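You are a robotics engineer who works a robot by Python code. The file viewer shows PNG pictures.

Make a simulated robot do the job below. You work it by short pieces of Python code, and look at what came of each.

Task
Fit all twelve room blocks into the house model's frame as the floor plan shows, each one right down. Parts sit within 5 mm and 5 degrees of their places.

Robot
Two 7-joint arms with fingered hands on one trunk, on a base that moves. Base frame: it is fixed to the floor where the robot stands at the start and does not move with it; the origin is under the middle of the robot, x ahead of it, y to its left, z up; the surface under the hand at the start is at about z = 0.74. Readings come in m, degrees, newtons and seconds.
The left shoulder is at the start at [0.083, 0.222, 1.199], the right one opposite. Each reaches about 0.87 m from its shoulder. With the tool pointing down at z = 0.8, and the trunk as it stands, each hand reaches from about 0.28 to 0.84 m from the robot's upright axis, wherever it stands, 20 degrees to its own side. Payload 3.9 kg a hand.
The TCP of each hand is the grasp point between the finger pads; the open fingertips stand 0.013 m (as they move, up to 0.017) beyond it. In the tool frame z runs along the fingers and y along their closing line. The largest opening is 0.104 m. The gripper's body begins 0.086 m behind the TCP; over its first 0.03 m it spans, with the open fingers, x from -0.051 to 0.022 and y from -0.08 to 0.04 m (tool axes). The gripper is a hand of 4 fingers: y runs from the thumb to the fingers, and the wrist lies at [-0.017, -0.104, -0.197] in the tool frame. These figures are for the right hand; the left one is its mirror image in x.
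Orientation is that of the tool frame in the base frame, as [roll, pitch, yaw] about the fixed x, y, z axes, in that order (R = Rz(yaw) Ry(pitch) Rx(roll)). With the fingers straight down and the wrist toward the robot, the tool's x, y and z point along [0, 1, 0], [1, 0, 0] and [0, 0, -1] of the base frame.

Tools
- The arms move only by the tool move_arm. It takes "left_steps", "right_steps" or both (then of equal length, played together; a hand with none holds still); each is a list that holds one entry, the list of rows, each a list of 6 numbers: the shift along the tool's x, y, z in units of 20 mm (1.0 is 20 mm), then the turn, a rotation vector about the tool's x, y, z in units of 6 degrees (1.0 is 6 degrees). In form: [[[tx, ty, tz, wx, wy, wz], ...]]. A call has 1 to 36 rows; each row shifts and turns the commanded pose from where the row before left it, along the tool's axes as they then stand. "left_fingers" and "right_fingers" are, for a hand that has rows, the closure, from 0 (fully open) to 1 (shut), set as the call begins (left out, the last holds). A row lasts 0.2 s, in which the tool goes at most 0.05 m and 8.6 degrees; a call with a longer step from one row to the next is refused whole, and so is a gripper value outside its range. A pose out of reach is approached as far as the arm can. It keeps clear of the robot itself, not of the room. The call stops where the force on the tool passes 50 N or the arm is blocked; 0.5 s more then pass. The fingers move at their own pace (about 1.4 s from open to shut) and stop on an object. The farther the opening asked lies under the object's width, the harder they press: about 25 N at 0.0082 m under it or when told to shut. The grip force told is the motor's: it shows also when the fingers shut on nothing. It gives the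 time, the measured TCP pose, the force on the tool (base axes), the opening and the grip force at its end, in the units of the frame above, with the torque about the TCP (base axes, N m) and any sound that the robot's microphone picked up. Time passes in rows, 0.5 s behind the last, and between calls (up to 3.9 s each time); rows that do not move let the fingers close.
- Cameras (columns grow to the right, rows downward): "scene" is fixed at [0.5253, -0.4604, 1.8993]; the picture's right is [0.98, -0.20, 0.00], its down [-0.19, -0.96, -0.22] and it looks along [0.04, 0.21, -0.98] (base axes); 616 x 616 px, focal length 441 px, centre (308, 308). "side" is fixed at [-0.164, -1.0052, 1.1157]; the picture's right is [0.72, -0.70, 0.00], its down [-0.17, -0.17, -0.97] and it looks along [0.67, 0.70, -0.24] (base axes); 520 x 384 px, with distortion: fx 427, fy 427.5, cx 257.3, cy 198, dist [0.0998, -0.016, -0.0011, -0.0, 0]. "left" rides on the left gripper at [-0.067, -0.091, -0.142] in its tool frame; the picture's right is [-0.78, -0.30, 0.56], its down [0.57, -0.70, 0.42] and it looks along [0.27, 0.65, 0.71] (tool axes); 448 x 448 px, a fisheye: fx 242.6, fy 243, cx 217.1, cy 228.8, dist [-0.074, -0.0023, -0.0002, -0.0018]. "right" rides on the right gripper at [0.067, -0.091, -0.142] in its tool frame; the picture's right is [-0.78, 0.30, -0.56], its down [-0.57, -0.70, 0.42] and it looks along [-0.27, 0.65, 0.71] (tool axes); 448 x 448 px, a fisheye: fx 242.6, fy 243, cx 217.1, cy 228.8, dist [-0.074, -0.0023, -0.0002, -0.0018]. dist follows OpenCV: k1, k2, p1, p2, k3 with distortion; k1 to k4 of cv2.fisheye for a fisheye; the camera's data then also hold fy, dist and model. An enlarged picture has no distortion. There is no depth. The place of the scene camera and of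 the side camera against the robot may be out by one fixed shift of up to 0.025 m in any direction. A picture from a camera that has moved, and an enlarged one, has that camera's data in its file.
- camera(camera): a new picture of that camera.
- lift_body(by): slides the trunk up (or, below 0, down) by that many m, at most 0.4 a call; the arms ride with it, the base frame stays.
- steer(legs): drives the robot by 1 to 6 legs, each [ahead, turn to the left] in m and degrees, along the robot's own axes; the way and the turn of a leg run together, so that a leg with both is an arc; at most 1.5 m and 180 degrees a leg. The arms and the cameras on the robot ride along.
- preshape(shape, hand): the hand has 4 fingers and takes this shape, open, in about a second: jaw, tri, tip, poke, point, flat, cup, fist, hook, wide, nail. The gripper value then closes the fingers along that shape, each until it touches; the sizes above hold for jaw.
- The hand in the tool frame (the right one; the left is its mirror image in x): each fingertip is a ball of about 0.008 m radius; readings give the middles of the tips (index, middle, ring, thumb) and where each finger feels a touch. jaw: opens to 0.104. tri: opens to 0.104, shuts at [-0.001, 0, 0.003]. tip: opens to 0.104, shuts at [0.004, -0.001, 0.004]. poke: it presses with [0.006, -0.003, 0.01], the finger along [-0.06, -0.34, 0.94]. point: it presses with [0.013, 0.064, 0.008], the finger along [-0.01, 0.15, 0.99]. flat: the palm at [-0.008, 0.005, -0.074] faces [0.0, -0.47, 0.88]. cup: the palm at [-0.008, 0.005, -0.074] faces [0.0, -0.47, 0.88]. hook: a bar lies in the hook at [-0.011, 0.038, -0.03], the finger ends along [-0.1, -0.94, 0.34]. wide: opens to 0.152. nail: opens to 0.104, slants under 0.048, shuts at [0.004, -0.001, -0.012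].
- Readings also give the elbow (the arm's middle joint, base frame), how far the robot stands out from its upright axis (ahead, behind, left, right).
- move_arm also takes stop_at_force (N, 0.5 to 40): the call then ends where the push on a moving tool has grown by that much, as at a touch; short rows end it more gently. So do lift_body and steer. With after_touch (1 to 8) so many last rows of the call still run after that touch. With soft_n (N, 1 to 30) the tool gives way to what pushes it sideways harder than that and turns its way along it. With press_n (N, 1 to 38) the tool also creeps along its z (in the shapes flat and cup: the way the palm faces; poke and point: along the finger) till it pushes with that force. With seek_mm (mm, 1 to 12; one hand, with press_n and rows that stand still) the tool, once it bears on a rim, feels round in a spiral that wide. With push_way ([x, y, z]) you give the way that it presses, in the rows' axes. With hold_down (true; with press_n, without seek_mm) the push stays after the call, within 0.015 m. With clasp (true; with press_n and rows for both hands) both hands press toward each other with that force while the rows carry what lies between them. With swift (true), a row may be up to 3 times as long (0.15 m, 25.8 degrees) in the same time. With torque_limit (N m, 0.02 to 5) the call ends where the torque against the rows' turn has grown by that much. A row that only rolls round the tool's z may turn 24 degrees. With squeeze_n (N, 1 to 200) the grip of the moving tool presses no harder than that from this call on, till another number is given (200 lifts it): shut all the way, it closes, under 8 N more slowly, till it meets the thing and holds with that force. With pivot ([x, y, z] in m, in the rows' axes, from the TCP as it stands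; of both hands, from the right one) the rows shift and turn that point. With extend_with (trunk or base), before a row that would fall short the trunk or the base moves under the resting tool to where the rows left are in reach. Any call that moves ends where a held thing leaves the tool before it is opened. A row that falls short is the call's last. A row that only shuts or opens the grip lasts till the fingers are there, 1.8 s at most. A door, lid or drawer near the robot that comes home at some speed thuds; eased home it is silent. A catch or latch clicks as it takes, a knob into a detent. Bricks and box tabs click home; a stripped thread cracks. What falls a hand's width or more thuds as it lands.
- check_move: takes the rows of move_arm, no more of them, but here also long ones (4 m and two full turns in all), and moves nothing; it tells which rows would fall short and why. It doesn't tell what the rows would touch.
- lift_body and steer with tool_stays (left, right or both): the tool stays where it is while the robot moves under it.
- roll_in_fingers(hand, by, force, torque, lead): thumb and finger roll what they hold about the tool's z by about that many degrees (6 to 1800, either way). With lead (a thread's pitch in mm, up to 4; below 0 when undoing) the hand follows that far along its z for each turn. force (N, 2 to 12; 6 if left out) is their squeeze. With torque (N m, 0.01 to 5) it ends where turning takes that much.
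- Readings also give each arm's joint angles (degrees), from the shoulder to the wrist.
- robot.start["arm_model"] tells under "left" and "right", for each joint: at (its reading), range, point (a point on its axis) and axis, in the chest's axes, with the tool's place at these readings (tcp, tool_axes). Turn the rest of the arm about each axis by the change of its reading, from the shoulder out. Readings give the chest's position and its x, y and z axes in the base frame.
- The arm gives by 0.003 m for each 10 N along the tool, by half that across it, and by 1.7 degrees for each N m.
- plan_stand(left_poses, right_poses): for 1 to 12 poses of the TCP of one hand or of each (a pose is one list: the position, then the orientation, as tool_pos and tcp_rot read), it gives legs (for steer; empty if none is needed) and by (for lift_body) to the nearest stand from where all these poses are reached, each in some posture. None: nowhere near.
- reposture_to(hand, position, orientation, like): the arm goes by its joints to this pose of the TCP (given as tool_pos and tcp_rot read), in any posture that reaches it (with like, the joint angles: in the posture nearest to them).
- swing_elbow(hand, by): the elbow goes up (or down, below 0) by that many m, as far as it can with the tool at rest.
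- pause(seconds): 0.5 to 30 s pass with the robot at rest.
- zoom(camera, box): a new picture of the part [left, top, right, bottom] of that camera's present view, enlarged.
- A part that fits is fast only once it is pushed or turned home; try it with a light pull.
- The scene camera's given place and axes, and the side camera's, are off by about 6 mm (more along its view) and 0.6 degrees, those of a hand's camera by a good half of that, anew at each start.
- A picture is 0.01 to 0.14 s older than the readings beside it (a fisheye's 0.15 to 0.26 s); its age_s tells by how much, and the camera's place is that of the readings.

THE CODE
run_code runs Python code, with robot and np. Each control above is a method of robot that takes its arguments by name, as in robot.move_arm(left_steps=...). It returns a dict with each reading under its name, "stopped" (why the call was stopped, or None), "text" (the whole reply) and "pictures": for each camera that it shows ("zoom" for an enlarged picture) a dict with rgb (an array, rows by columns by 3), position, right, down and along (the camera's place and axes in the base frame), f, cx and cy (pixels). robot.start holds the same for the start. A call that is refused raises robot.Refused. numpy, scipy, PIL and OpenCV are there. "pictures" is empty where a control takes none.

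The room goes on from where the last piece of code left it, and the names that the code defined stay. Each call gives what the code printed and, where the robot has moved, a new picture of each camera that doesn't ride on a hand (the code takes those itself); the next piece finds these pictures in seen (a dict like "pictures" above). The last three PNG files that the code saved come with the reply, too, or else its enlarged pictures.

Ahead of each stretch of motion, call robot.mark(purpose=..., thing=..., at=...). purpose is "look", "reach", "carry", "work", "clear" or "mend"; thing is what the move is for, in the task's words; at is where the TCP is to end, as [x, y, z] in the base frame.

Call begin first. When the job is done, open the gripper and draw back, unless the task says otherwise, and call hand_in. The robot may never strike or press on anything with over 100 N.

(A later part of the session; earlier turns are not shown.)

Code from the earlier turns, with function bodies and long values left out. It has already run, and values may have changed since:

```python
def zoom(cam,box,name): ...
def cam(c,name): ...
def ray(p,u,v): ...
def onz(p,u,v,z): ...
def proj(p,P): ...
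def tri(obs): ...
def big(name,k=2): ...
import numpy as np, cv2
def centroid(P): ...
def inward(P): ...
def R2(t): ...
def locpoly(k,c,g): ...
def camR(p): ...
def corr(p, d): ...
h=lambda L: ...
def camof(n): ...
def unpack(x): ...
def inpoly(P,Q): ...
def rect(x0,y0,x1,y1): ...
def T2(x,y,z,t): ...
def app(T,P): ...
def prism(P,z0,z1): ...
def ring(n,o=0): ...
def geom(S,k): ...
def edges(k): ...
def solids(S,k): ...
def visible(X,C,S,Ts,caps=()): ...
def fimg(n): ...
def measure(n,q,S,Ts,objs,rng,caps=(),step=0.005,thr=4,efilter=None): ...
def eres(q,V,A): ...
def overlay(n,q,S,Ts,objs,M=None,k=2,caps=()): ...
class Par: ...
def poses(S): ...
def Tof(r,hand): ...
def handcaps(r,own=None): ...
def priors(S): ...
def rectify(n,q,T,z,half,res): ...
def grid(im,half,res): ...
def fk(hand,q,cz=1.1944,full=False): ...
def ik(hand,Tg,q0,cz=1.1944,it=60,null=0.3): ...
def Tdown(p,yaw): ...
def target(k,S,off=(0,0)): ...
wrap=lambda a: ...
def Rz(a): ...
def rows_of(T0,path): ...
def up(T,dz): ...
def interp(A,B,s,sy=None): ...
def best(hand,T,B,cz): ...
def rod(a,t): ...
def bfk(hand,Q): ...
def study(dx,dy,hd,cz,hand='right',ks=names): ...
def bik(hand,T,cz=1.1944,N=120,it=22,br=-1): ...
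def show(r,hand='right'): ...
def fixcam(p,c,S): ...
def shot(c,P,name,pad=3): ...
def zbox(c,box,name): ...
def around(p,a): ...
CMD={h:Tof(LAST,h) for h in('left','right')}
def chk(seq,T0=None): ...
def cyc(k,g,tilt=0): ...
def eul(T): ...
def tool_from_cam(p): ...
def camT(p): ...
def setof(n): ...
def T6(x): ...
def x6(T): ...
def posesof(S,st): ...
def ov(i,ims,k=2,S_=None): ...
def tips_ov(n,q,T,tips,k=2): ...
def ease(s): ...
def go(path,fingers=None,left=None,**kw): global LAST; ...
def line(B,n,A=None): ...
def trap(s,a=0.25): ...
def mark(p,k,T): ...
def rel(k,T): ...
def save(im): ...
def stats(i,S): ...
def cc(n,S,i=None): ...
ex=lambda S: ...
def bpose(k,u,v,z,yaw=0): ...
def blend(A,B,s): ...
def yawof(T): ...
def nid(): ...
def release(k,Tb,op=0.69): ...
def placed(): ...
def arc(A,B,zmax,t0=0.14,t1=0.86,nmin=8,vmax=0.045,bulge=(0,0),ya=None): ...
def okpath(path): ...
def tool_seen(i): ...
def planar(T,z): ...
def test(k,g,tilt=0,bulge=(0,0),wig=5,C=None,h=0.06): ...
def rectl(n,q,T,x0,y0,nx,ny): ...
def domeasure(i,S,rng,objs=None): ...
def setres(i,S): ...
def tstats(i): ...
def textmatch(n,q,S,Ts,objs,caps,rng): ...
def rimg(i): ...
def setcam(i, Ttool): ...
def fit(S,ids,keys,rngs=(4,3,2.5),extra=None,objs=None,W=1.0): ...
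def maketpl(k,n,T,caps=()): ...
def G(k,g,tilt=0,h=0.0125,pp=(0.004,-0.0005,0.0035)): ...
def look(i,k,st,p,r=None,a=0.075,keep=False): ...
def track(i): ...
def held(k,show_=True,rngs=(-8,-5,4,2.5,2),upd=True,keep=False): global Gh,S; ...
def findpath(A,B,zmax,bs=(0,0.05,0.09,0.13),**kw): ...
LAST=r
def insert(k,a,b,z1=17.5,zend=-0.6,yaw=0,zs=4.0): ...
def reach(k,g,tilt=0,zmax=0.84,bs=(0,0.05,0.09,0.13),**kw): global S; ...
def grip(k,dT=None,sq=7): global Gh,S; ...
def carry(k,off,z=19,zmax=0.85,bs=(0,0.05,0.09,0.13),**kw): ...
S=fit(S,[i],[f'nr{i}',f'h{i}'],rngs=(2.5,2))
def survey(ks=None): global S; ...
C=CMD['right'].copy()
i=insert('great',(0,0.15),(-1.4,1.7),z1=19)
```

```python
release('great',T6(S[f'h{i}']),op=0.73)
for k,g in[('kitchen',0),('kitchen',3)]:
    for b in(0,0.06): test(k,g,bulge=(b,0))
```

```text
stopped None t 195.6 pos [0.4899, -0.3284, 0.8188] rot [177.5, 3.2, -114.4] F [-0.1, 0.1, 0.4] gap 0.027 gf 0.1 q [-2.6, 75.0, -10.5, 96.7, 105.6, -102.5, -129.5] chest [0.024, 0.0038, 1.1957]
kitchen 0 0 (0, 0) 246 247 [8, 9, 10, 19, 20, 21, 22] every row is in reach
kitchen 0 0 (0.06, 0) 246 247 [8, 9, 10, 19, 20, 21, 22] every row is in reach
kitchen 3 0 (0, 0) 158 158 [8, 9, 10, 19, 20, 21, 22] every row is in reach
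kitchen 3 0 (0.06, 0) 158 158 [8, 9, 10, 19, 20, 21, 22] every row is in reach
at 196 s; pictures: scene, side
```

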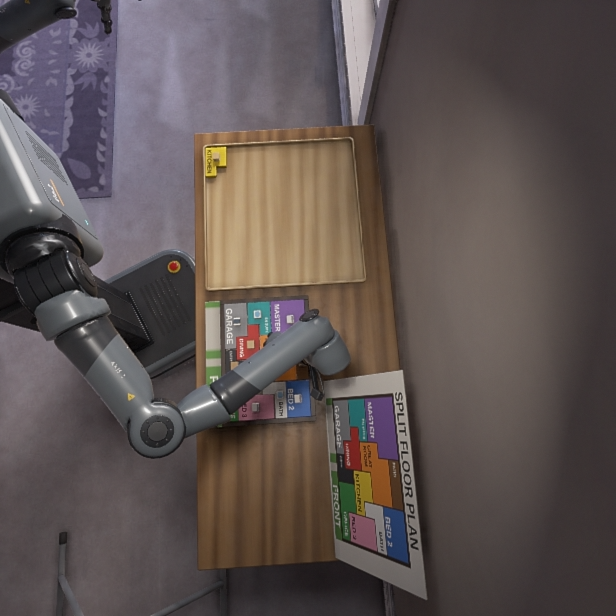

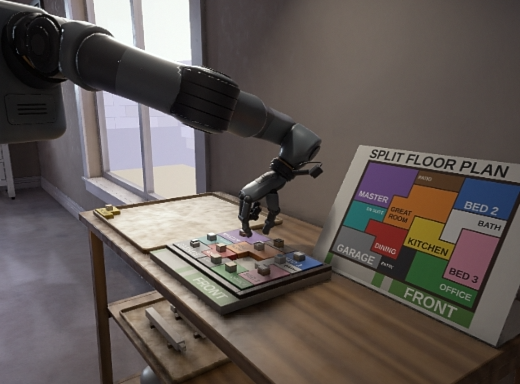

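```python
i=reach('kitchen',0)
j=survey()
save(ov(i,[f'r_{i}a',f'd_{i}a']))
```

```text
bulge 0
stopped None t 201.1 pos [0.4124, 0.2738, 0.7738] rot [-179.8, -0.1, -113.7] F [0.2, -0.5, -0.5] gap 0.0343 gf 0.2 q [51.0, 4.0, -55.4, 66.5, 80.4, -83.6, -79.8] chest [0.0242, 0.004, 1.1958]
27 cmd [0.4127 0.2731 0.774 ] None
tool error (tool axes) [ 0.1  1.3 -0.4] [-0.03  0.11  0.13]
frame change mm/deg [-0.02  0.   -0.19] 0.006
   master [-0.96  1.31  0.03] label pts 62
   patio [-0.74  1.5   0.09] label pts 36
   bed2 [1.32 1.08 0.07] label pts 40
   great [-1.52  0.37 -0.05] label pts 136
   bath [ 0.9   1.86 -0.17] label pts 28
   bed3 [ 0.81 -1.14 -0.18] label pts 40
   ensuite [-1.    1.09  0.01] label pts 32
   dining [-1.2  -0.77 -0.19] label pts 60
   garage [-0.77 -0.47  0.05] label pts 102
   entry [ 1.02 -0.42 -0.15] label pts 36
   office [ 0.79 -0.56 -0.28] label pts 42
at 201 s; pictures: scene, side, v44.png
```

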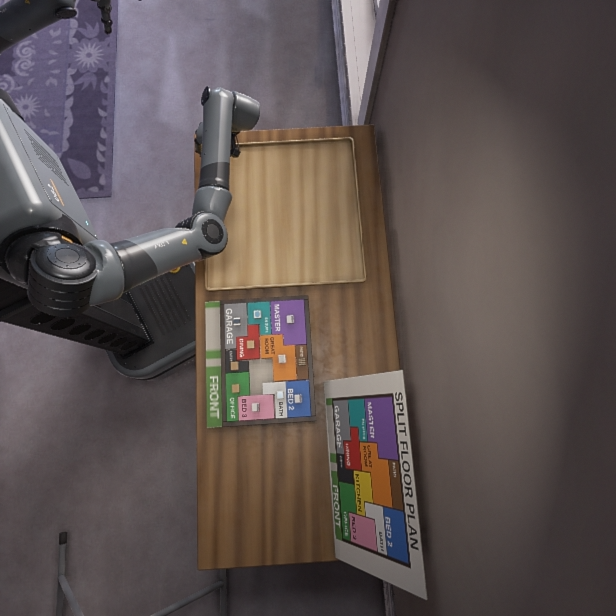

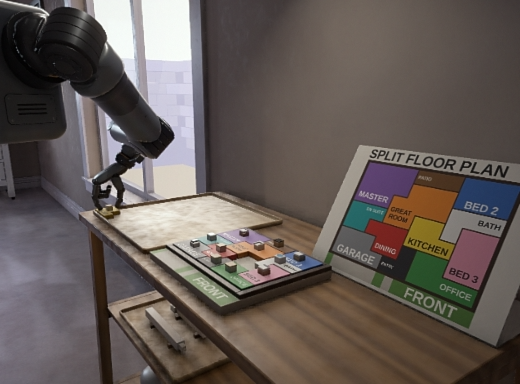

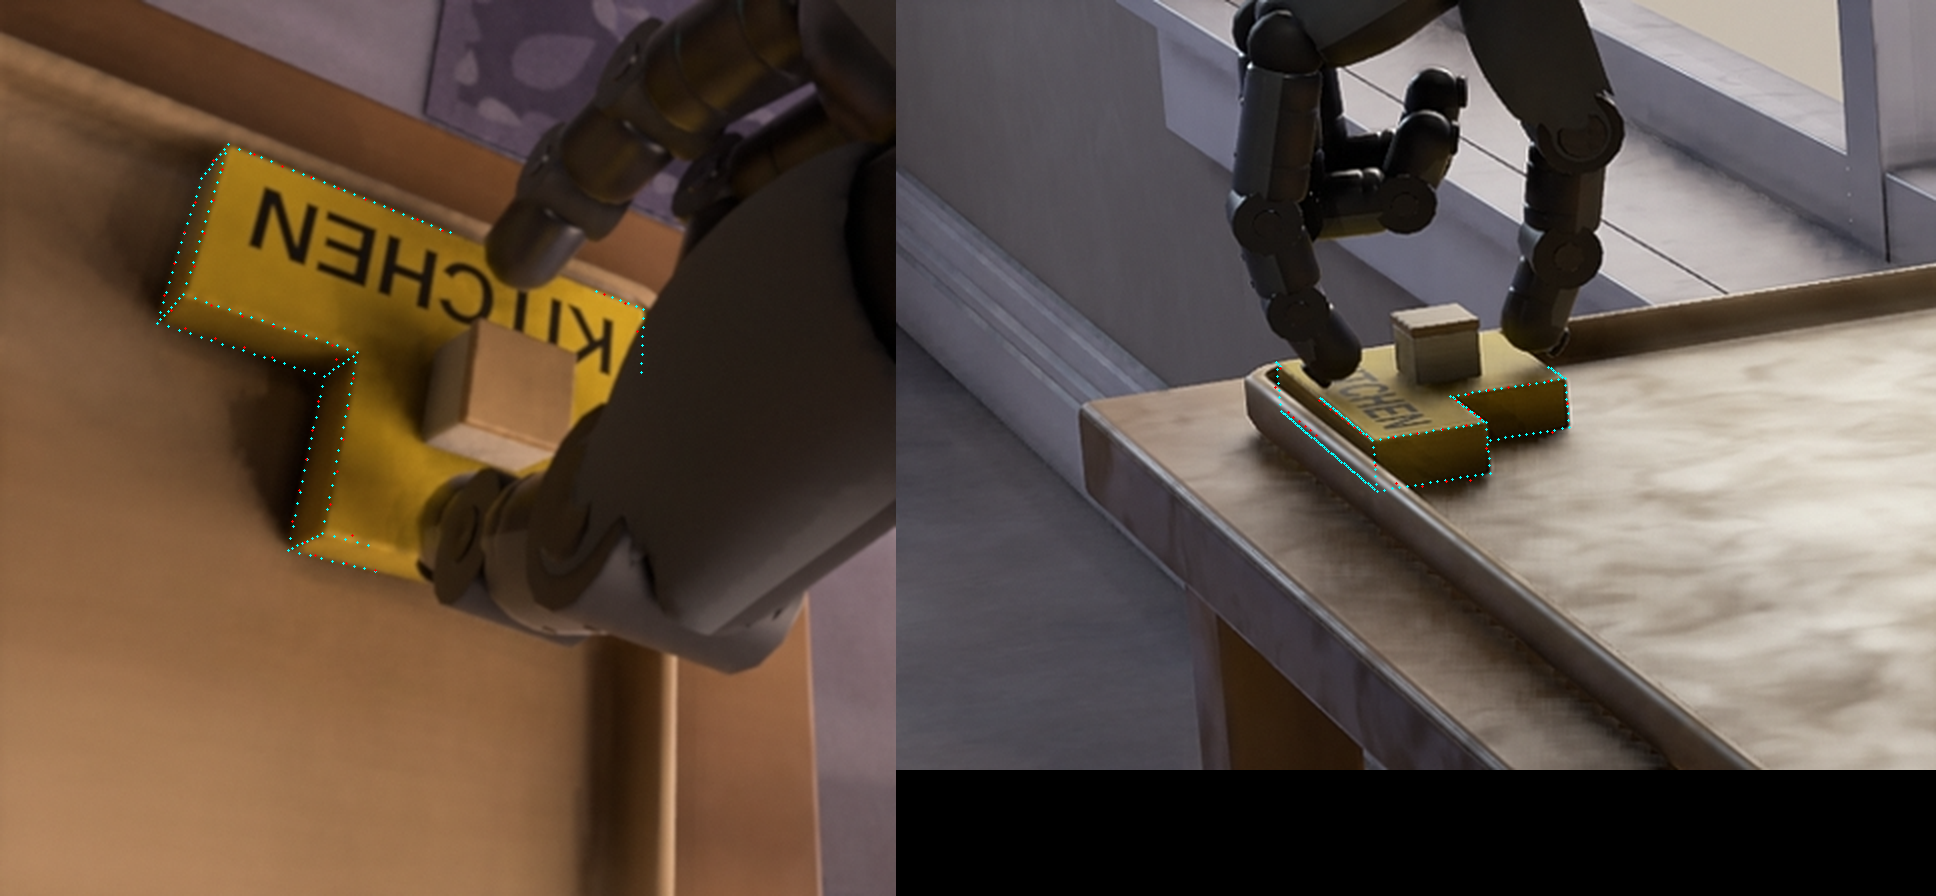

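```python
C=CMD['right'].copy();C[:3,3]+=C[:3,:3]@np.array([0,-0.002,0])
j=grip('kitchen',C,sq=7)
assert all(LAST['right_touch'][a] is not None for a in(0,3))
i=carry('kitchen',(-1.2,-1.0),z=20.5)
```

```text
stopped None t 202.4 pos [0.4133, 0.2729, 0.7748] rot [-179.8, -0.1, -113.7] F [-0.4, 1.3, 0.4] gap 0.0132 gf 7.0 q [51.1, 4.2, -55.2, 66.5, 80.4, -83.6, -79.9] chest [0.0241, 0.0039, 1.1958]
[[0.0054, 0.0062, 0.0042], None, None, [0.0023, -0.0107, 0.0037]] [-0.11, -0.05, 0.32]
tool error (tool axes) [0.5 1.2 0.8] [0.05 0.17 0.12]
moved by grip [0.2798 1.3604] 0.3976105353446682
bulge 0
stopped None t 208.7 pos [0.4341, -0.3571, 0.8109] rot [-179.8, -0.2, -113.2] F [-0.2, 0.0, 0.3] gap 0.013 gf 7.3 q [-21.4, 81.2, -1.4, 107.6, 104.6, -95.0, -130.0] chest [0.0242, 0.0038, 1.1962]
31
tool error (tool axes) [-0.8 -1.5  0.6] [ 0.26  0.21 -0.01]
expected [-1.2 -1.  20.5  0.   0.   0. ] 
measured [-1.18  1.63 20.43  1.98 -0.33  0.34]
{'d_68a': (53, 0.29), 'r_68a': (53, 0.28), 'r_68c': (25, 0.36), 'r_68d': (10, 0.21), 'r_68e': (18, 0.18), 'r_68f': (10, 0.11)}
{'s_68a': {'bath': (6, [-0.0, 0.1]), 'bed3': (5, [-0.1, -0.0]), 'ensuite': (9, [-0.0, -0.1]), 'dining': (9, [-0.2, -0.0]), 'garage': (23, [-0.1, -0.1]), 'entry': (9, [-0.1, -0.1])}, 'r_68a': {'master': (6, [-0.1, 0.1]), 'great': (15, [-0.1, -0.0]), 'bed3': (10, [-0.1, 0.1]), 'kitchen': (18, [-0.0, -0.0]), 'ensuite': (2, [-0.1, 0.1]), 'dining': (3, [0.1, 0.2])}, 'r_68c': {'bed2': (17, [0.1, -0.0]), 'bath': (14, [-0.0, -0.1]), 'bed3': (20, [0.0, 0.0]), 'kitchen': (4, [0.1, -0.0]), 'office': (5, [-0.1, 0.3])}, 'r_68d': {'frame': (31, [-0.0, -0.2]), 'bed3': (5, [-0.2, -0.0]), 'office': (8, [-0.2, 0.2])}, 'r_68e': {'patio': (7, [0.1, 0.1]), 'bed2': (8, [0.2, -0.1]), 'great': (4, [0.0, -0.0])}, 'r_68f': {'master': (31, [-0.1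, 0.1]), 'patio': (7, [0.1, 0.1]), 'great': (15, [-0.0, 0.0]), 'ensuite': (5, [0.0, 0.1])}}
at 209 s; pictures: scene, side, v45.png
```

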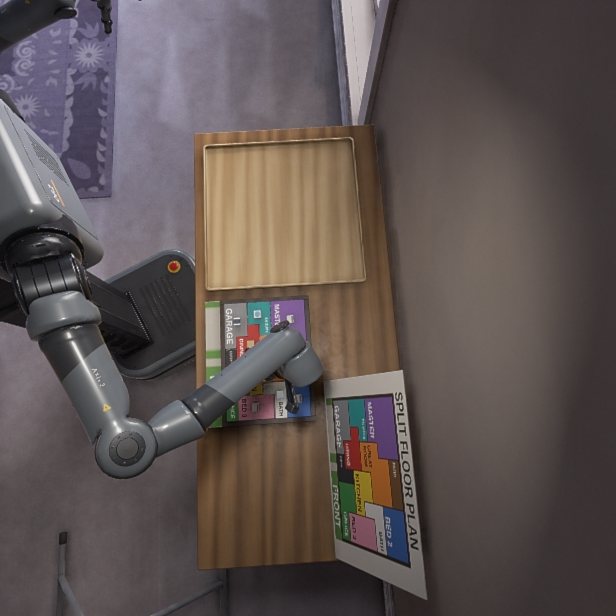

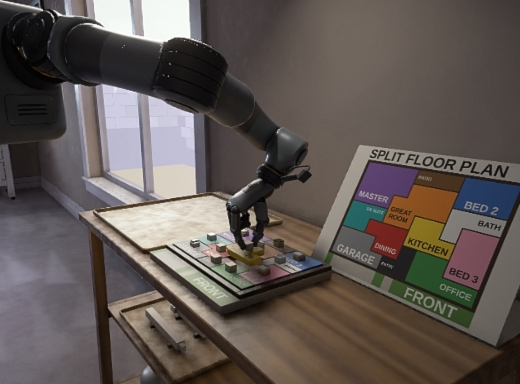

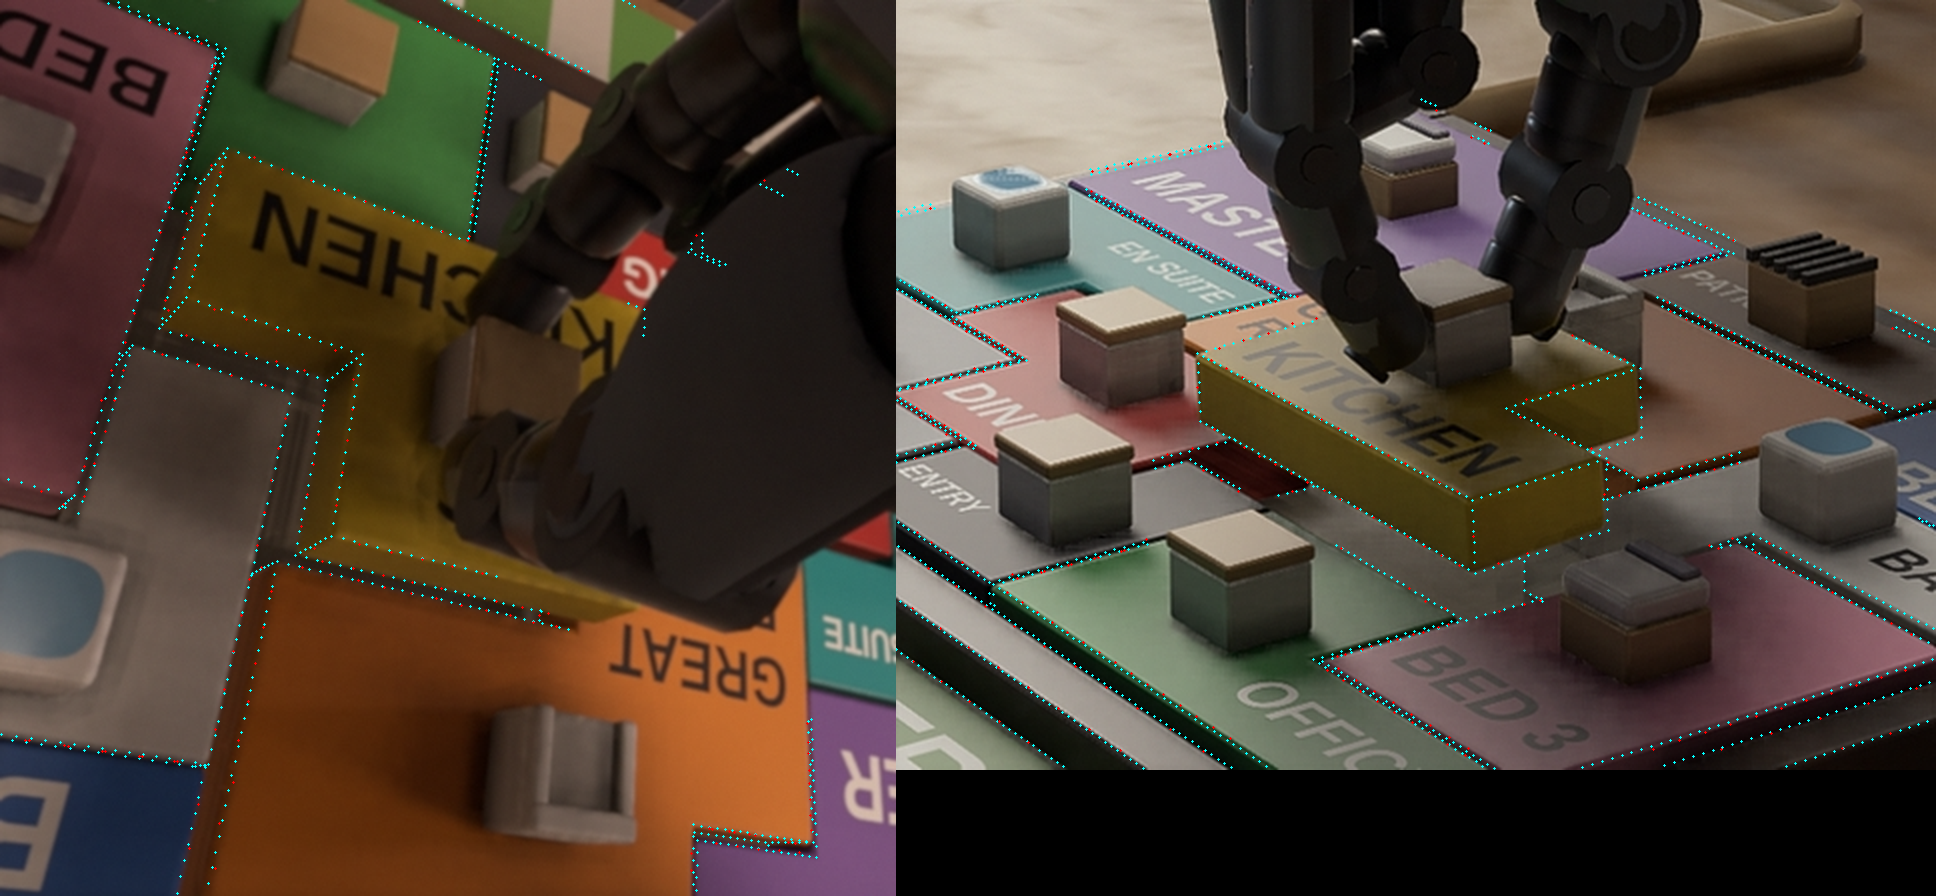

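```python
i=insert('kitchen',(-0.2,0.45),(-0.2,0.45),z1=18.5,yaw=-0.1)
```

```text
stopped None t 210.7 pos [0.4316, -0.3581, 0.7895] rot [178.0, -0.3, -113.8] F [0.2, -0.4, -0.7] gap 0.0133 gf 7.0 q [-16.9, 78.1, -6.4, 103.5, 103.2, -96.6, -131.2] chest [0.0243, 0.0038, 1.1962]
tool error (tool axes) [-0.1 -0.6 -1. ] [-0.06  0.11  0.11]
expected [-0.2   0.45 -0.6   0.    0.   -0.1 ] 
measured [ 0.14 -0.74  0.64 -0.7   0.19 -0.36]
{'d_69a': (26, 0.49), 'r_69a': (31, 0.35), 'r_69c': (13, 0.25), 'r_69d': (9, 0.16), 'r_69e': (7, 0.24), 'r_69f': (4, 0.16)}
{'s_69a': {'frame': (5, [0.1, -0.1]), 'master': (7, [0.1, -0.1]), 'great': (4, [0.2, 0.0]), 'bath': (8, [0.0, 0.0]), 'bed3': (4, [-0.1, -0.0]), 'ensuite': (9, [0.1, -0.1]), 'dining': (15, [-0.1, -0.1]), 'garage': (20, [0.0, -0.2]), 'entry': (9, [-0.0, -0.1])}, 'r_69a': {'great': (13, [-0.1, 0.0]), 'bed3': (5, [-0.1, 0.1]), 'kitchen': (18, [-0.1, 0.0])}, 'r_69c': {'bed2': (16, [0.2, 0.0]), 'bath': (14, [-0.1, -0.0]), 'bed3': (17, [-0.0, 0.0]), 'kitchen': (4, [0.1, -0.0])}, 'r_69d': {'frame': (31, [0.0, -0.1]), 'bed3': (8, [-0.2, 0.0]), 'office': (10, [-0.2, 0.2])}, 'r_69e': {'bed2': (9, [0.2, -0.1])}, 'r_69f': {'master': (31, [-0.0, 0.1]), 'patio': (5, [0.1, 0.1]), 'great': (13, [-0.0, 0.1])}}
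at 211 s; pictures: scene, side, v46.png
```

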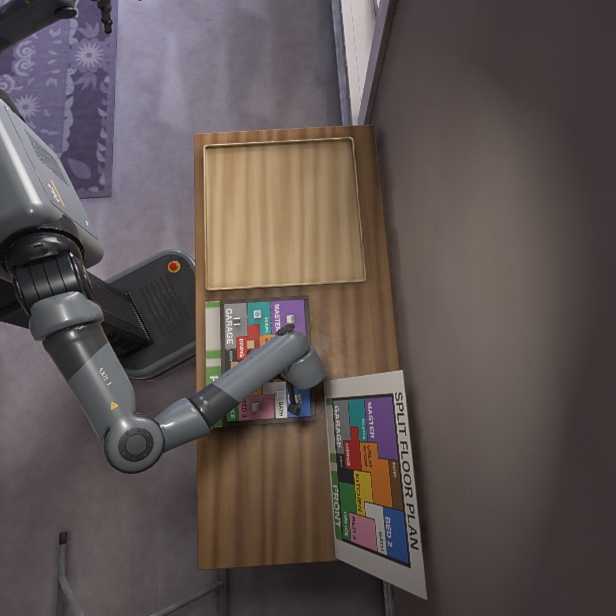

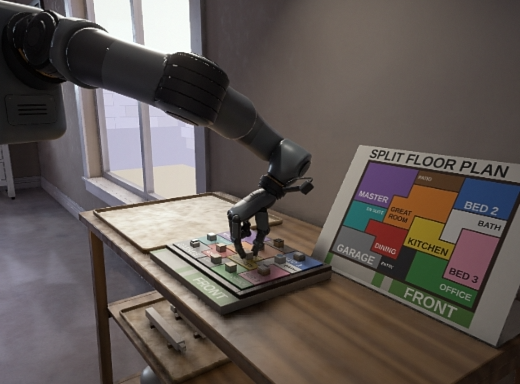

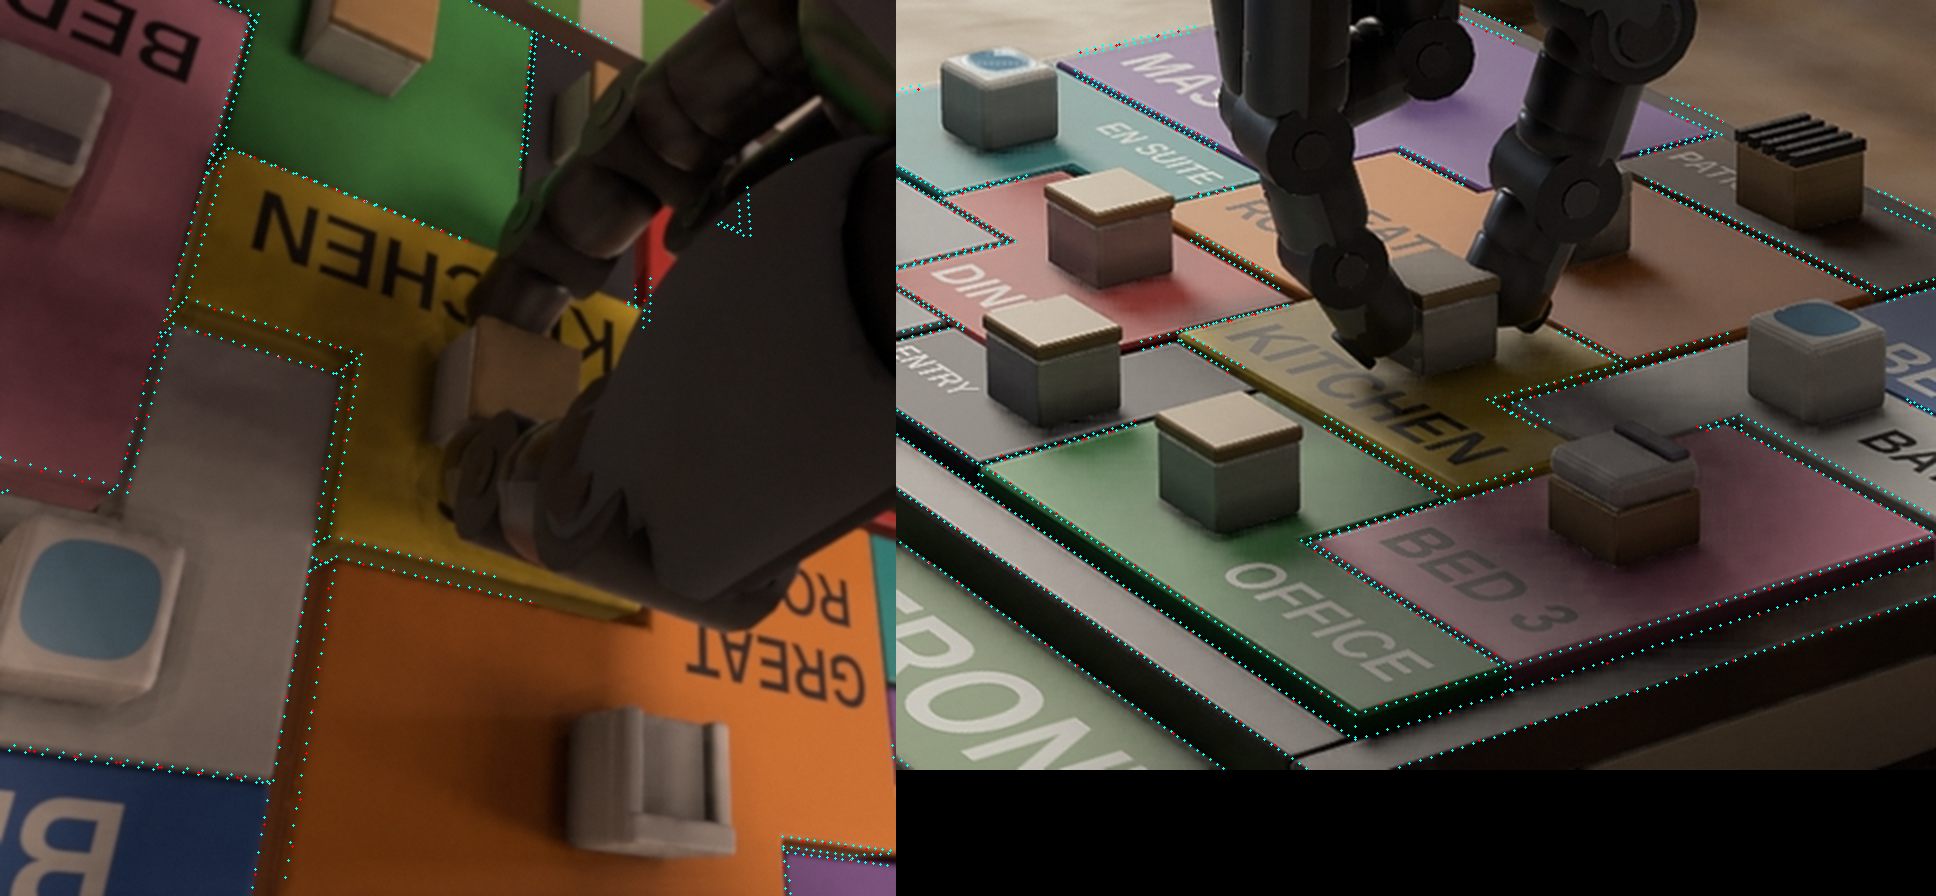

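```python
release('kitchen',T6(S[f'h{i}']),op=0.72)
A=CMD['right'];E=Tdown([0.36,-0.64,0.95],180)
n=14;path=[]
for a in range(1,n+1):
    t=a/n;T=interp(A,E,float(ease((t-0.08)/0.92)),float(trap((t-0.08)/0.92,0.3)));T[2,3]=A[2,3]+(E[2,3]-A[2,3])*ease(t/0.7);path.append(T)
assert okpath(path)
robot.mark(purpose='clear',thing='KITCHEN block',at=E[:3,3].tolist())
go(path,fingers=0.0)
j=survey()
```

```text
stopped None t 212.8 pos [0.4332, -0.3583, 0.8199] rot [178.1, -0.3, -113.9] F [-0.1, 1.3, 0.1] gap 0.0286 gf 0.1 q [-20.6, 81.4, -0.7, 106.3, 107.0, -97.7, -129.9] chest [0.024, 0.004, 1.1962]
stopped None t 215.9 pos [0.3604, -0.6392, 0.952] rot [179.7, 0.0, 179.8] F [0.3, 0.1, 0.3] gap 0.0985 gf 0.1 q [-49.2, 75.5, 49.2, 59.9, 116.6, -110.7, -119.5] chest [0.0242, 0.0036, 1.1963]
frame change mm/deg [-0.01  0.01 -0.24] 0.006
   master [-0.97  1.3   0.03] label pts 62
   patio [-0.74  1.51  0.12] label pts 36
   bed2 [1.32 1.07 0.07] label pts 40
   great [-1.55  0.39  0.  ] label pts 136
   bath [ 0.9   1.85 -0.16] label pts 28
   bed3 [ 0.81 -1.15 -0.17] label pts 40
   kitchen [0.05 0.02 1.17] label pts 120
   ensuite [-1.01  1.08  0.01] label pts 32
   dining [-1.23 -0.8  -0.13] label pts 60
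   garage [-0.77 -0.48  0.05] label pts 102
   entry [ 1.01 -0.41 -0.1 ] label pts 36
   office [ 0.79 -0.6  -0.24] label pts 42
at 216 s; pictures: scene, side, 764_zoom.png, 765_zoom.png, 766_zoom.png
```

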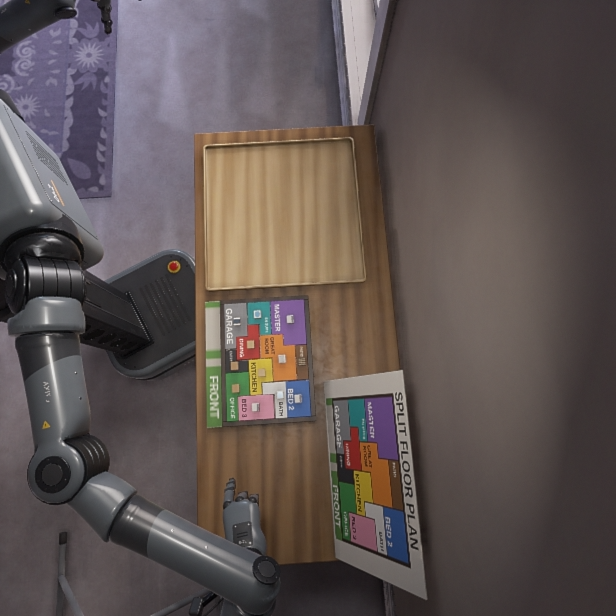

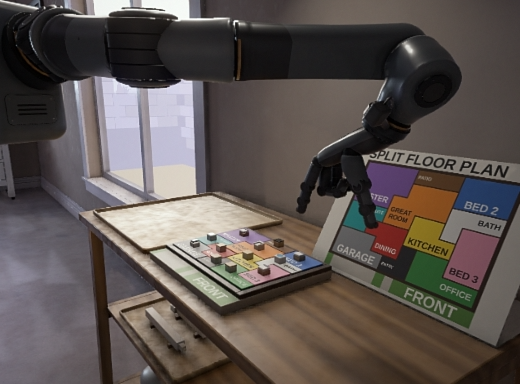

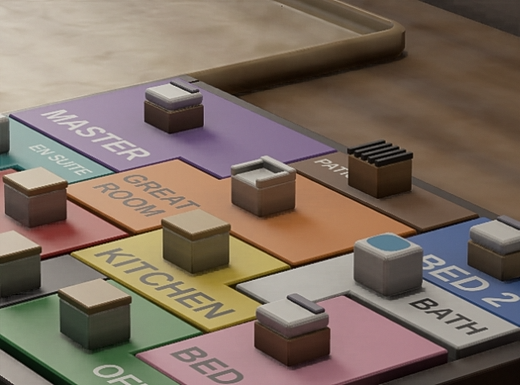

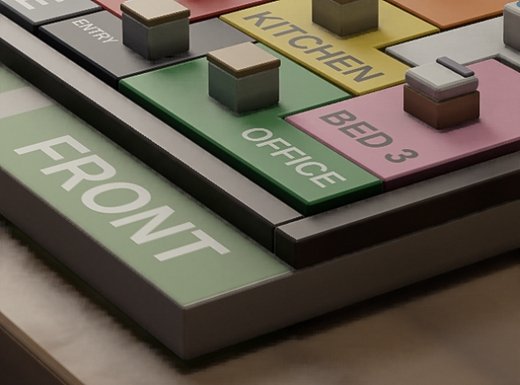

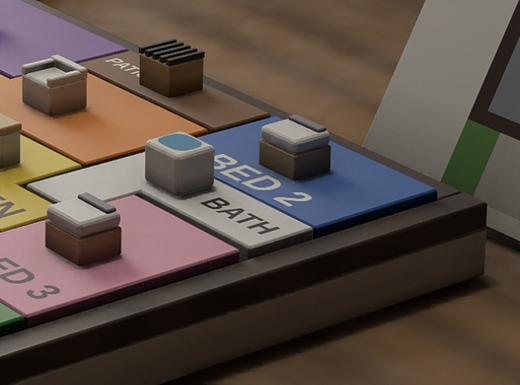

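```python
from PIL import Image
r1 = robot.camera(camera="scene")
r2 = robot.camera(camera="side")
Image.fromarray(r1["pictures"]["scene"]["rgb"]).resize((1232,1232), Image.LANCZOS).save("final_scene.png")
Image.fromarray(r2["pictures"]["side"]["rgb"]).resize((1040,768), Image.LANCZOS).save("final_side.png")
print(r1["text"][:1500])
```

```text
taken
at 216 s; pictures: final_scene.png, final_side.png
```

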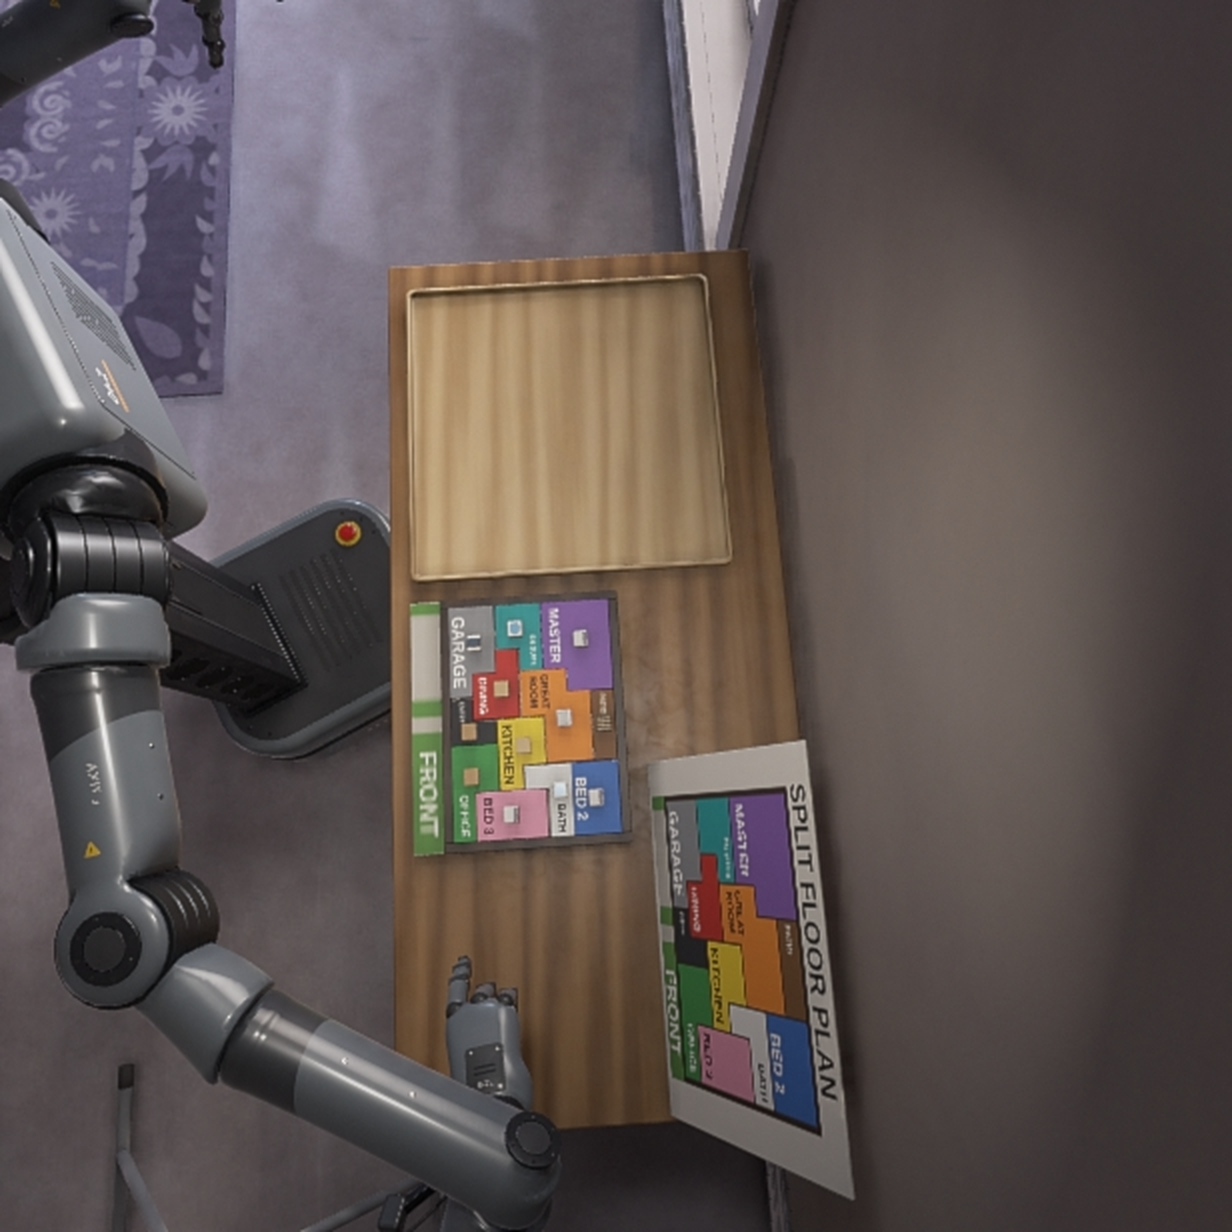

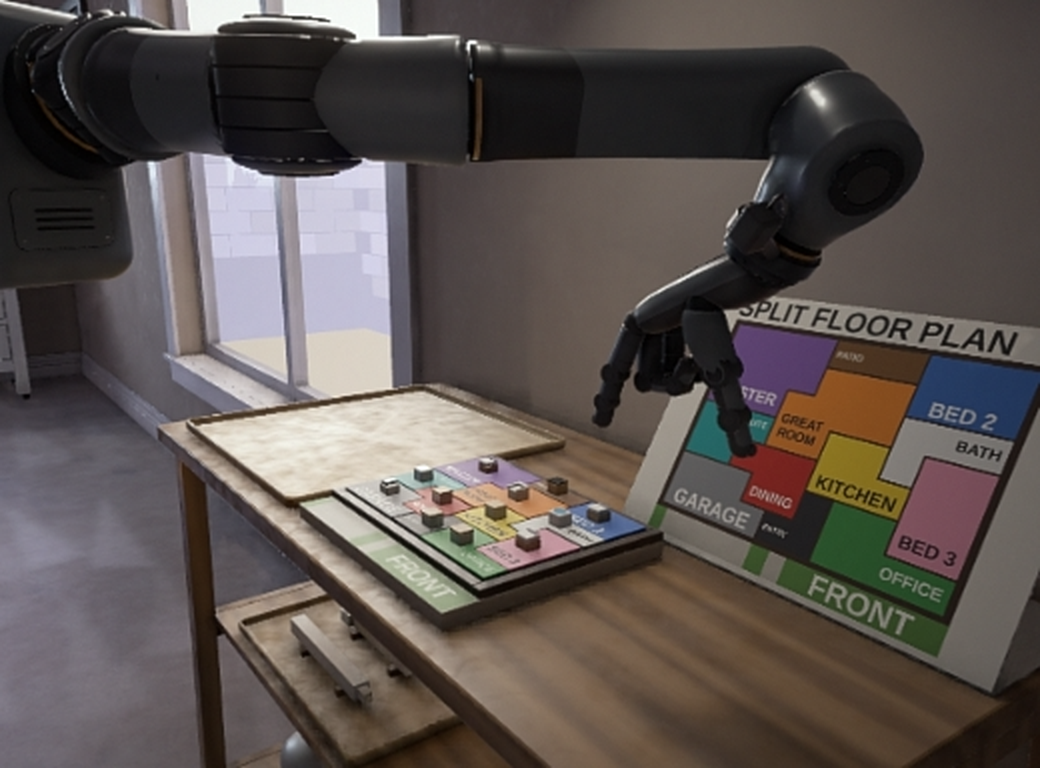

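```python
z1 = robot.zoom(camera="scene", box=[190,285,335,435])
z2 = robot.zoom(camera="side", box=[145,205,340,325])
a = Image.fromarray(z1["pictures"]["zoom"]["rgb"]).rotate(90, expand=True); a = a.resize((a.width*2,a.height*2), Image.LANCZOS); a.save("final_zs.png")
b = Image.fromarray(z2["pictures"]["zoom"]["rgb"]); b = b.resize((b.width*2,b.height*2), Image.LANCZOS); b.save("final_zd.png")
print(a.size,b.size)
```

```text
(1232, 1232) (1040, 770)
at 216 s; pictures: final_zs.png, final_zd.png
```

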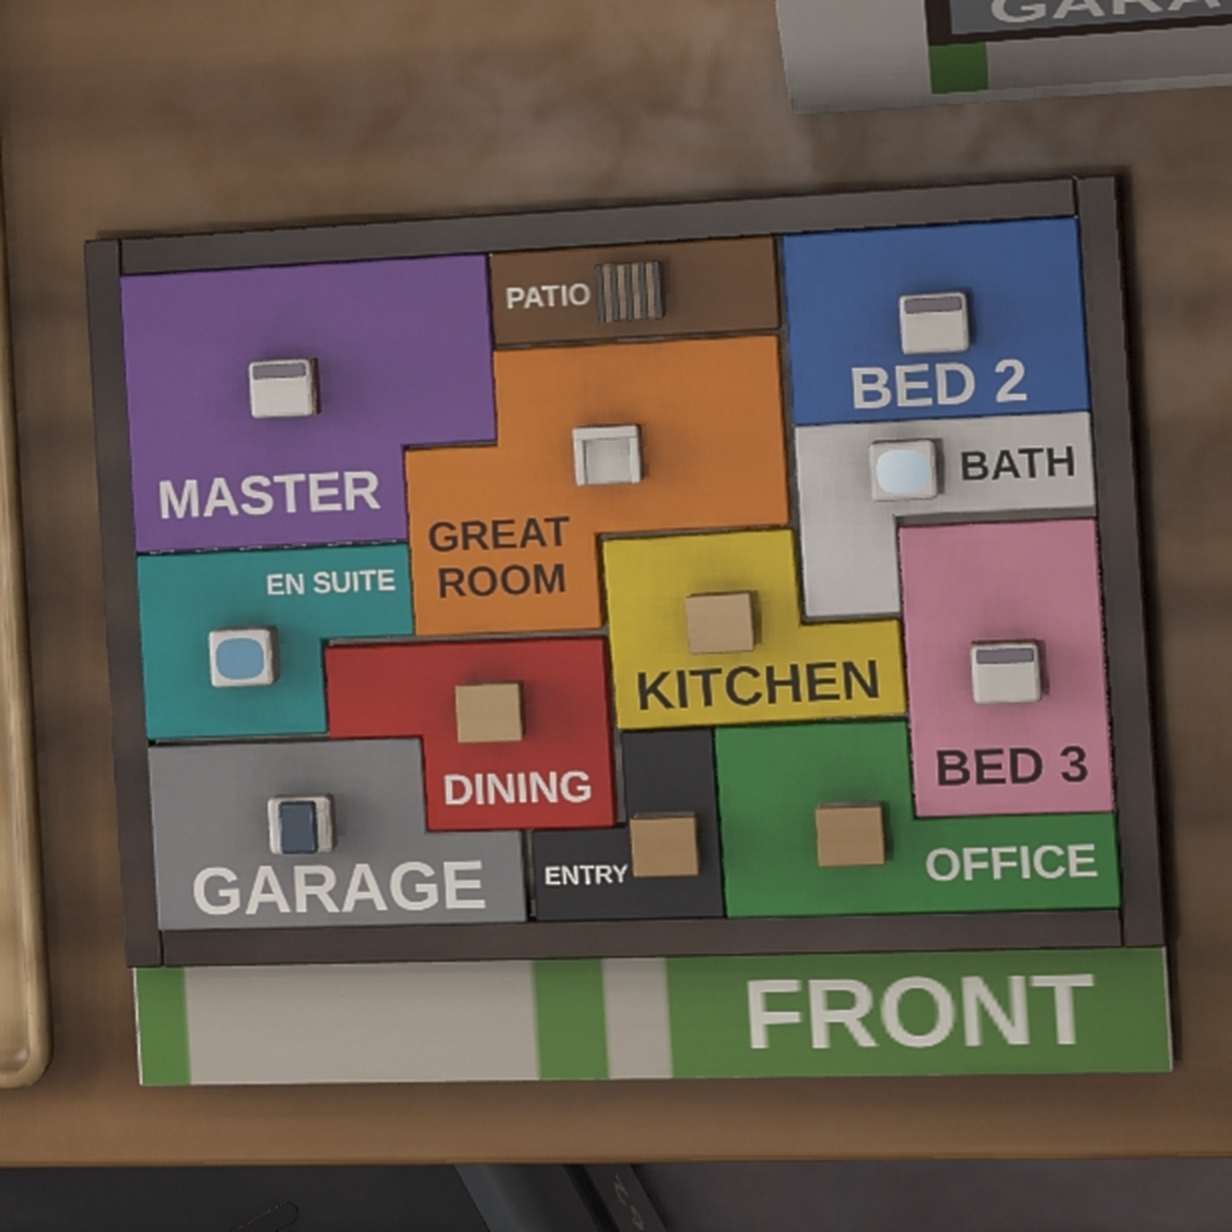

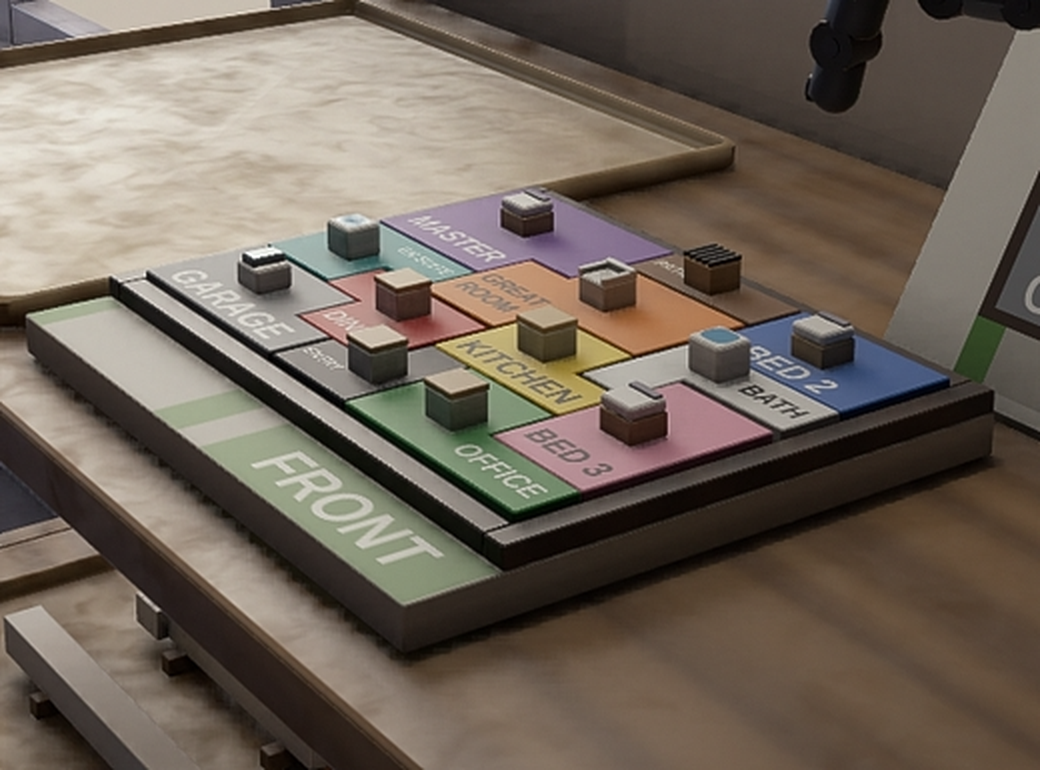

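Request:
hand_in()

```text
Handed in.
```

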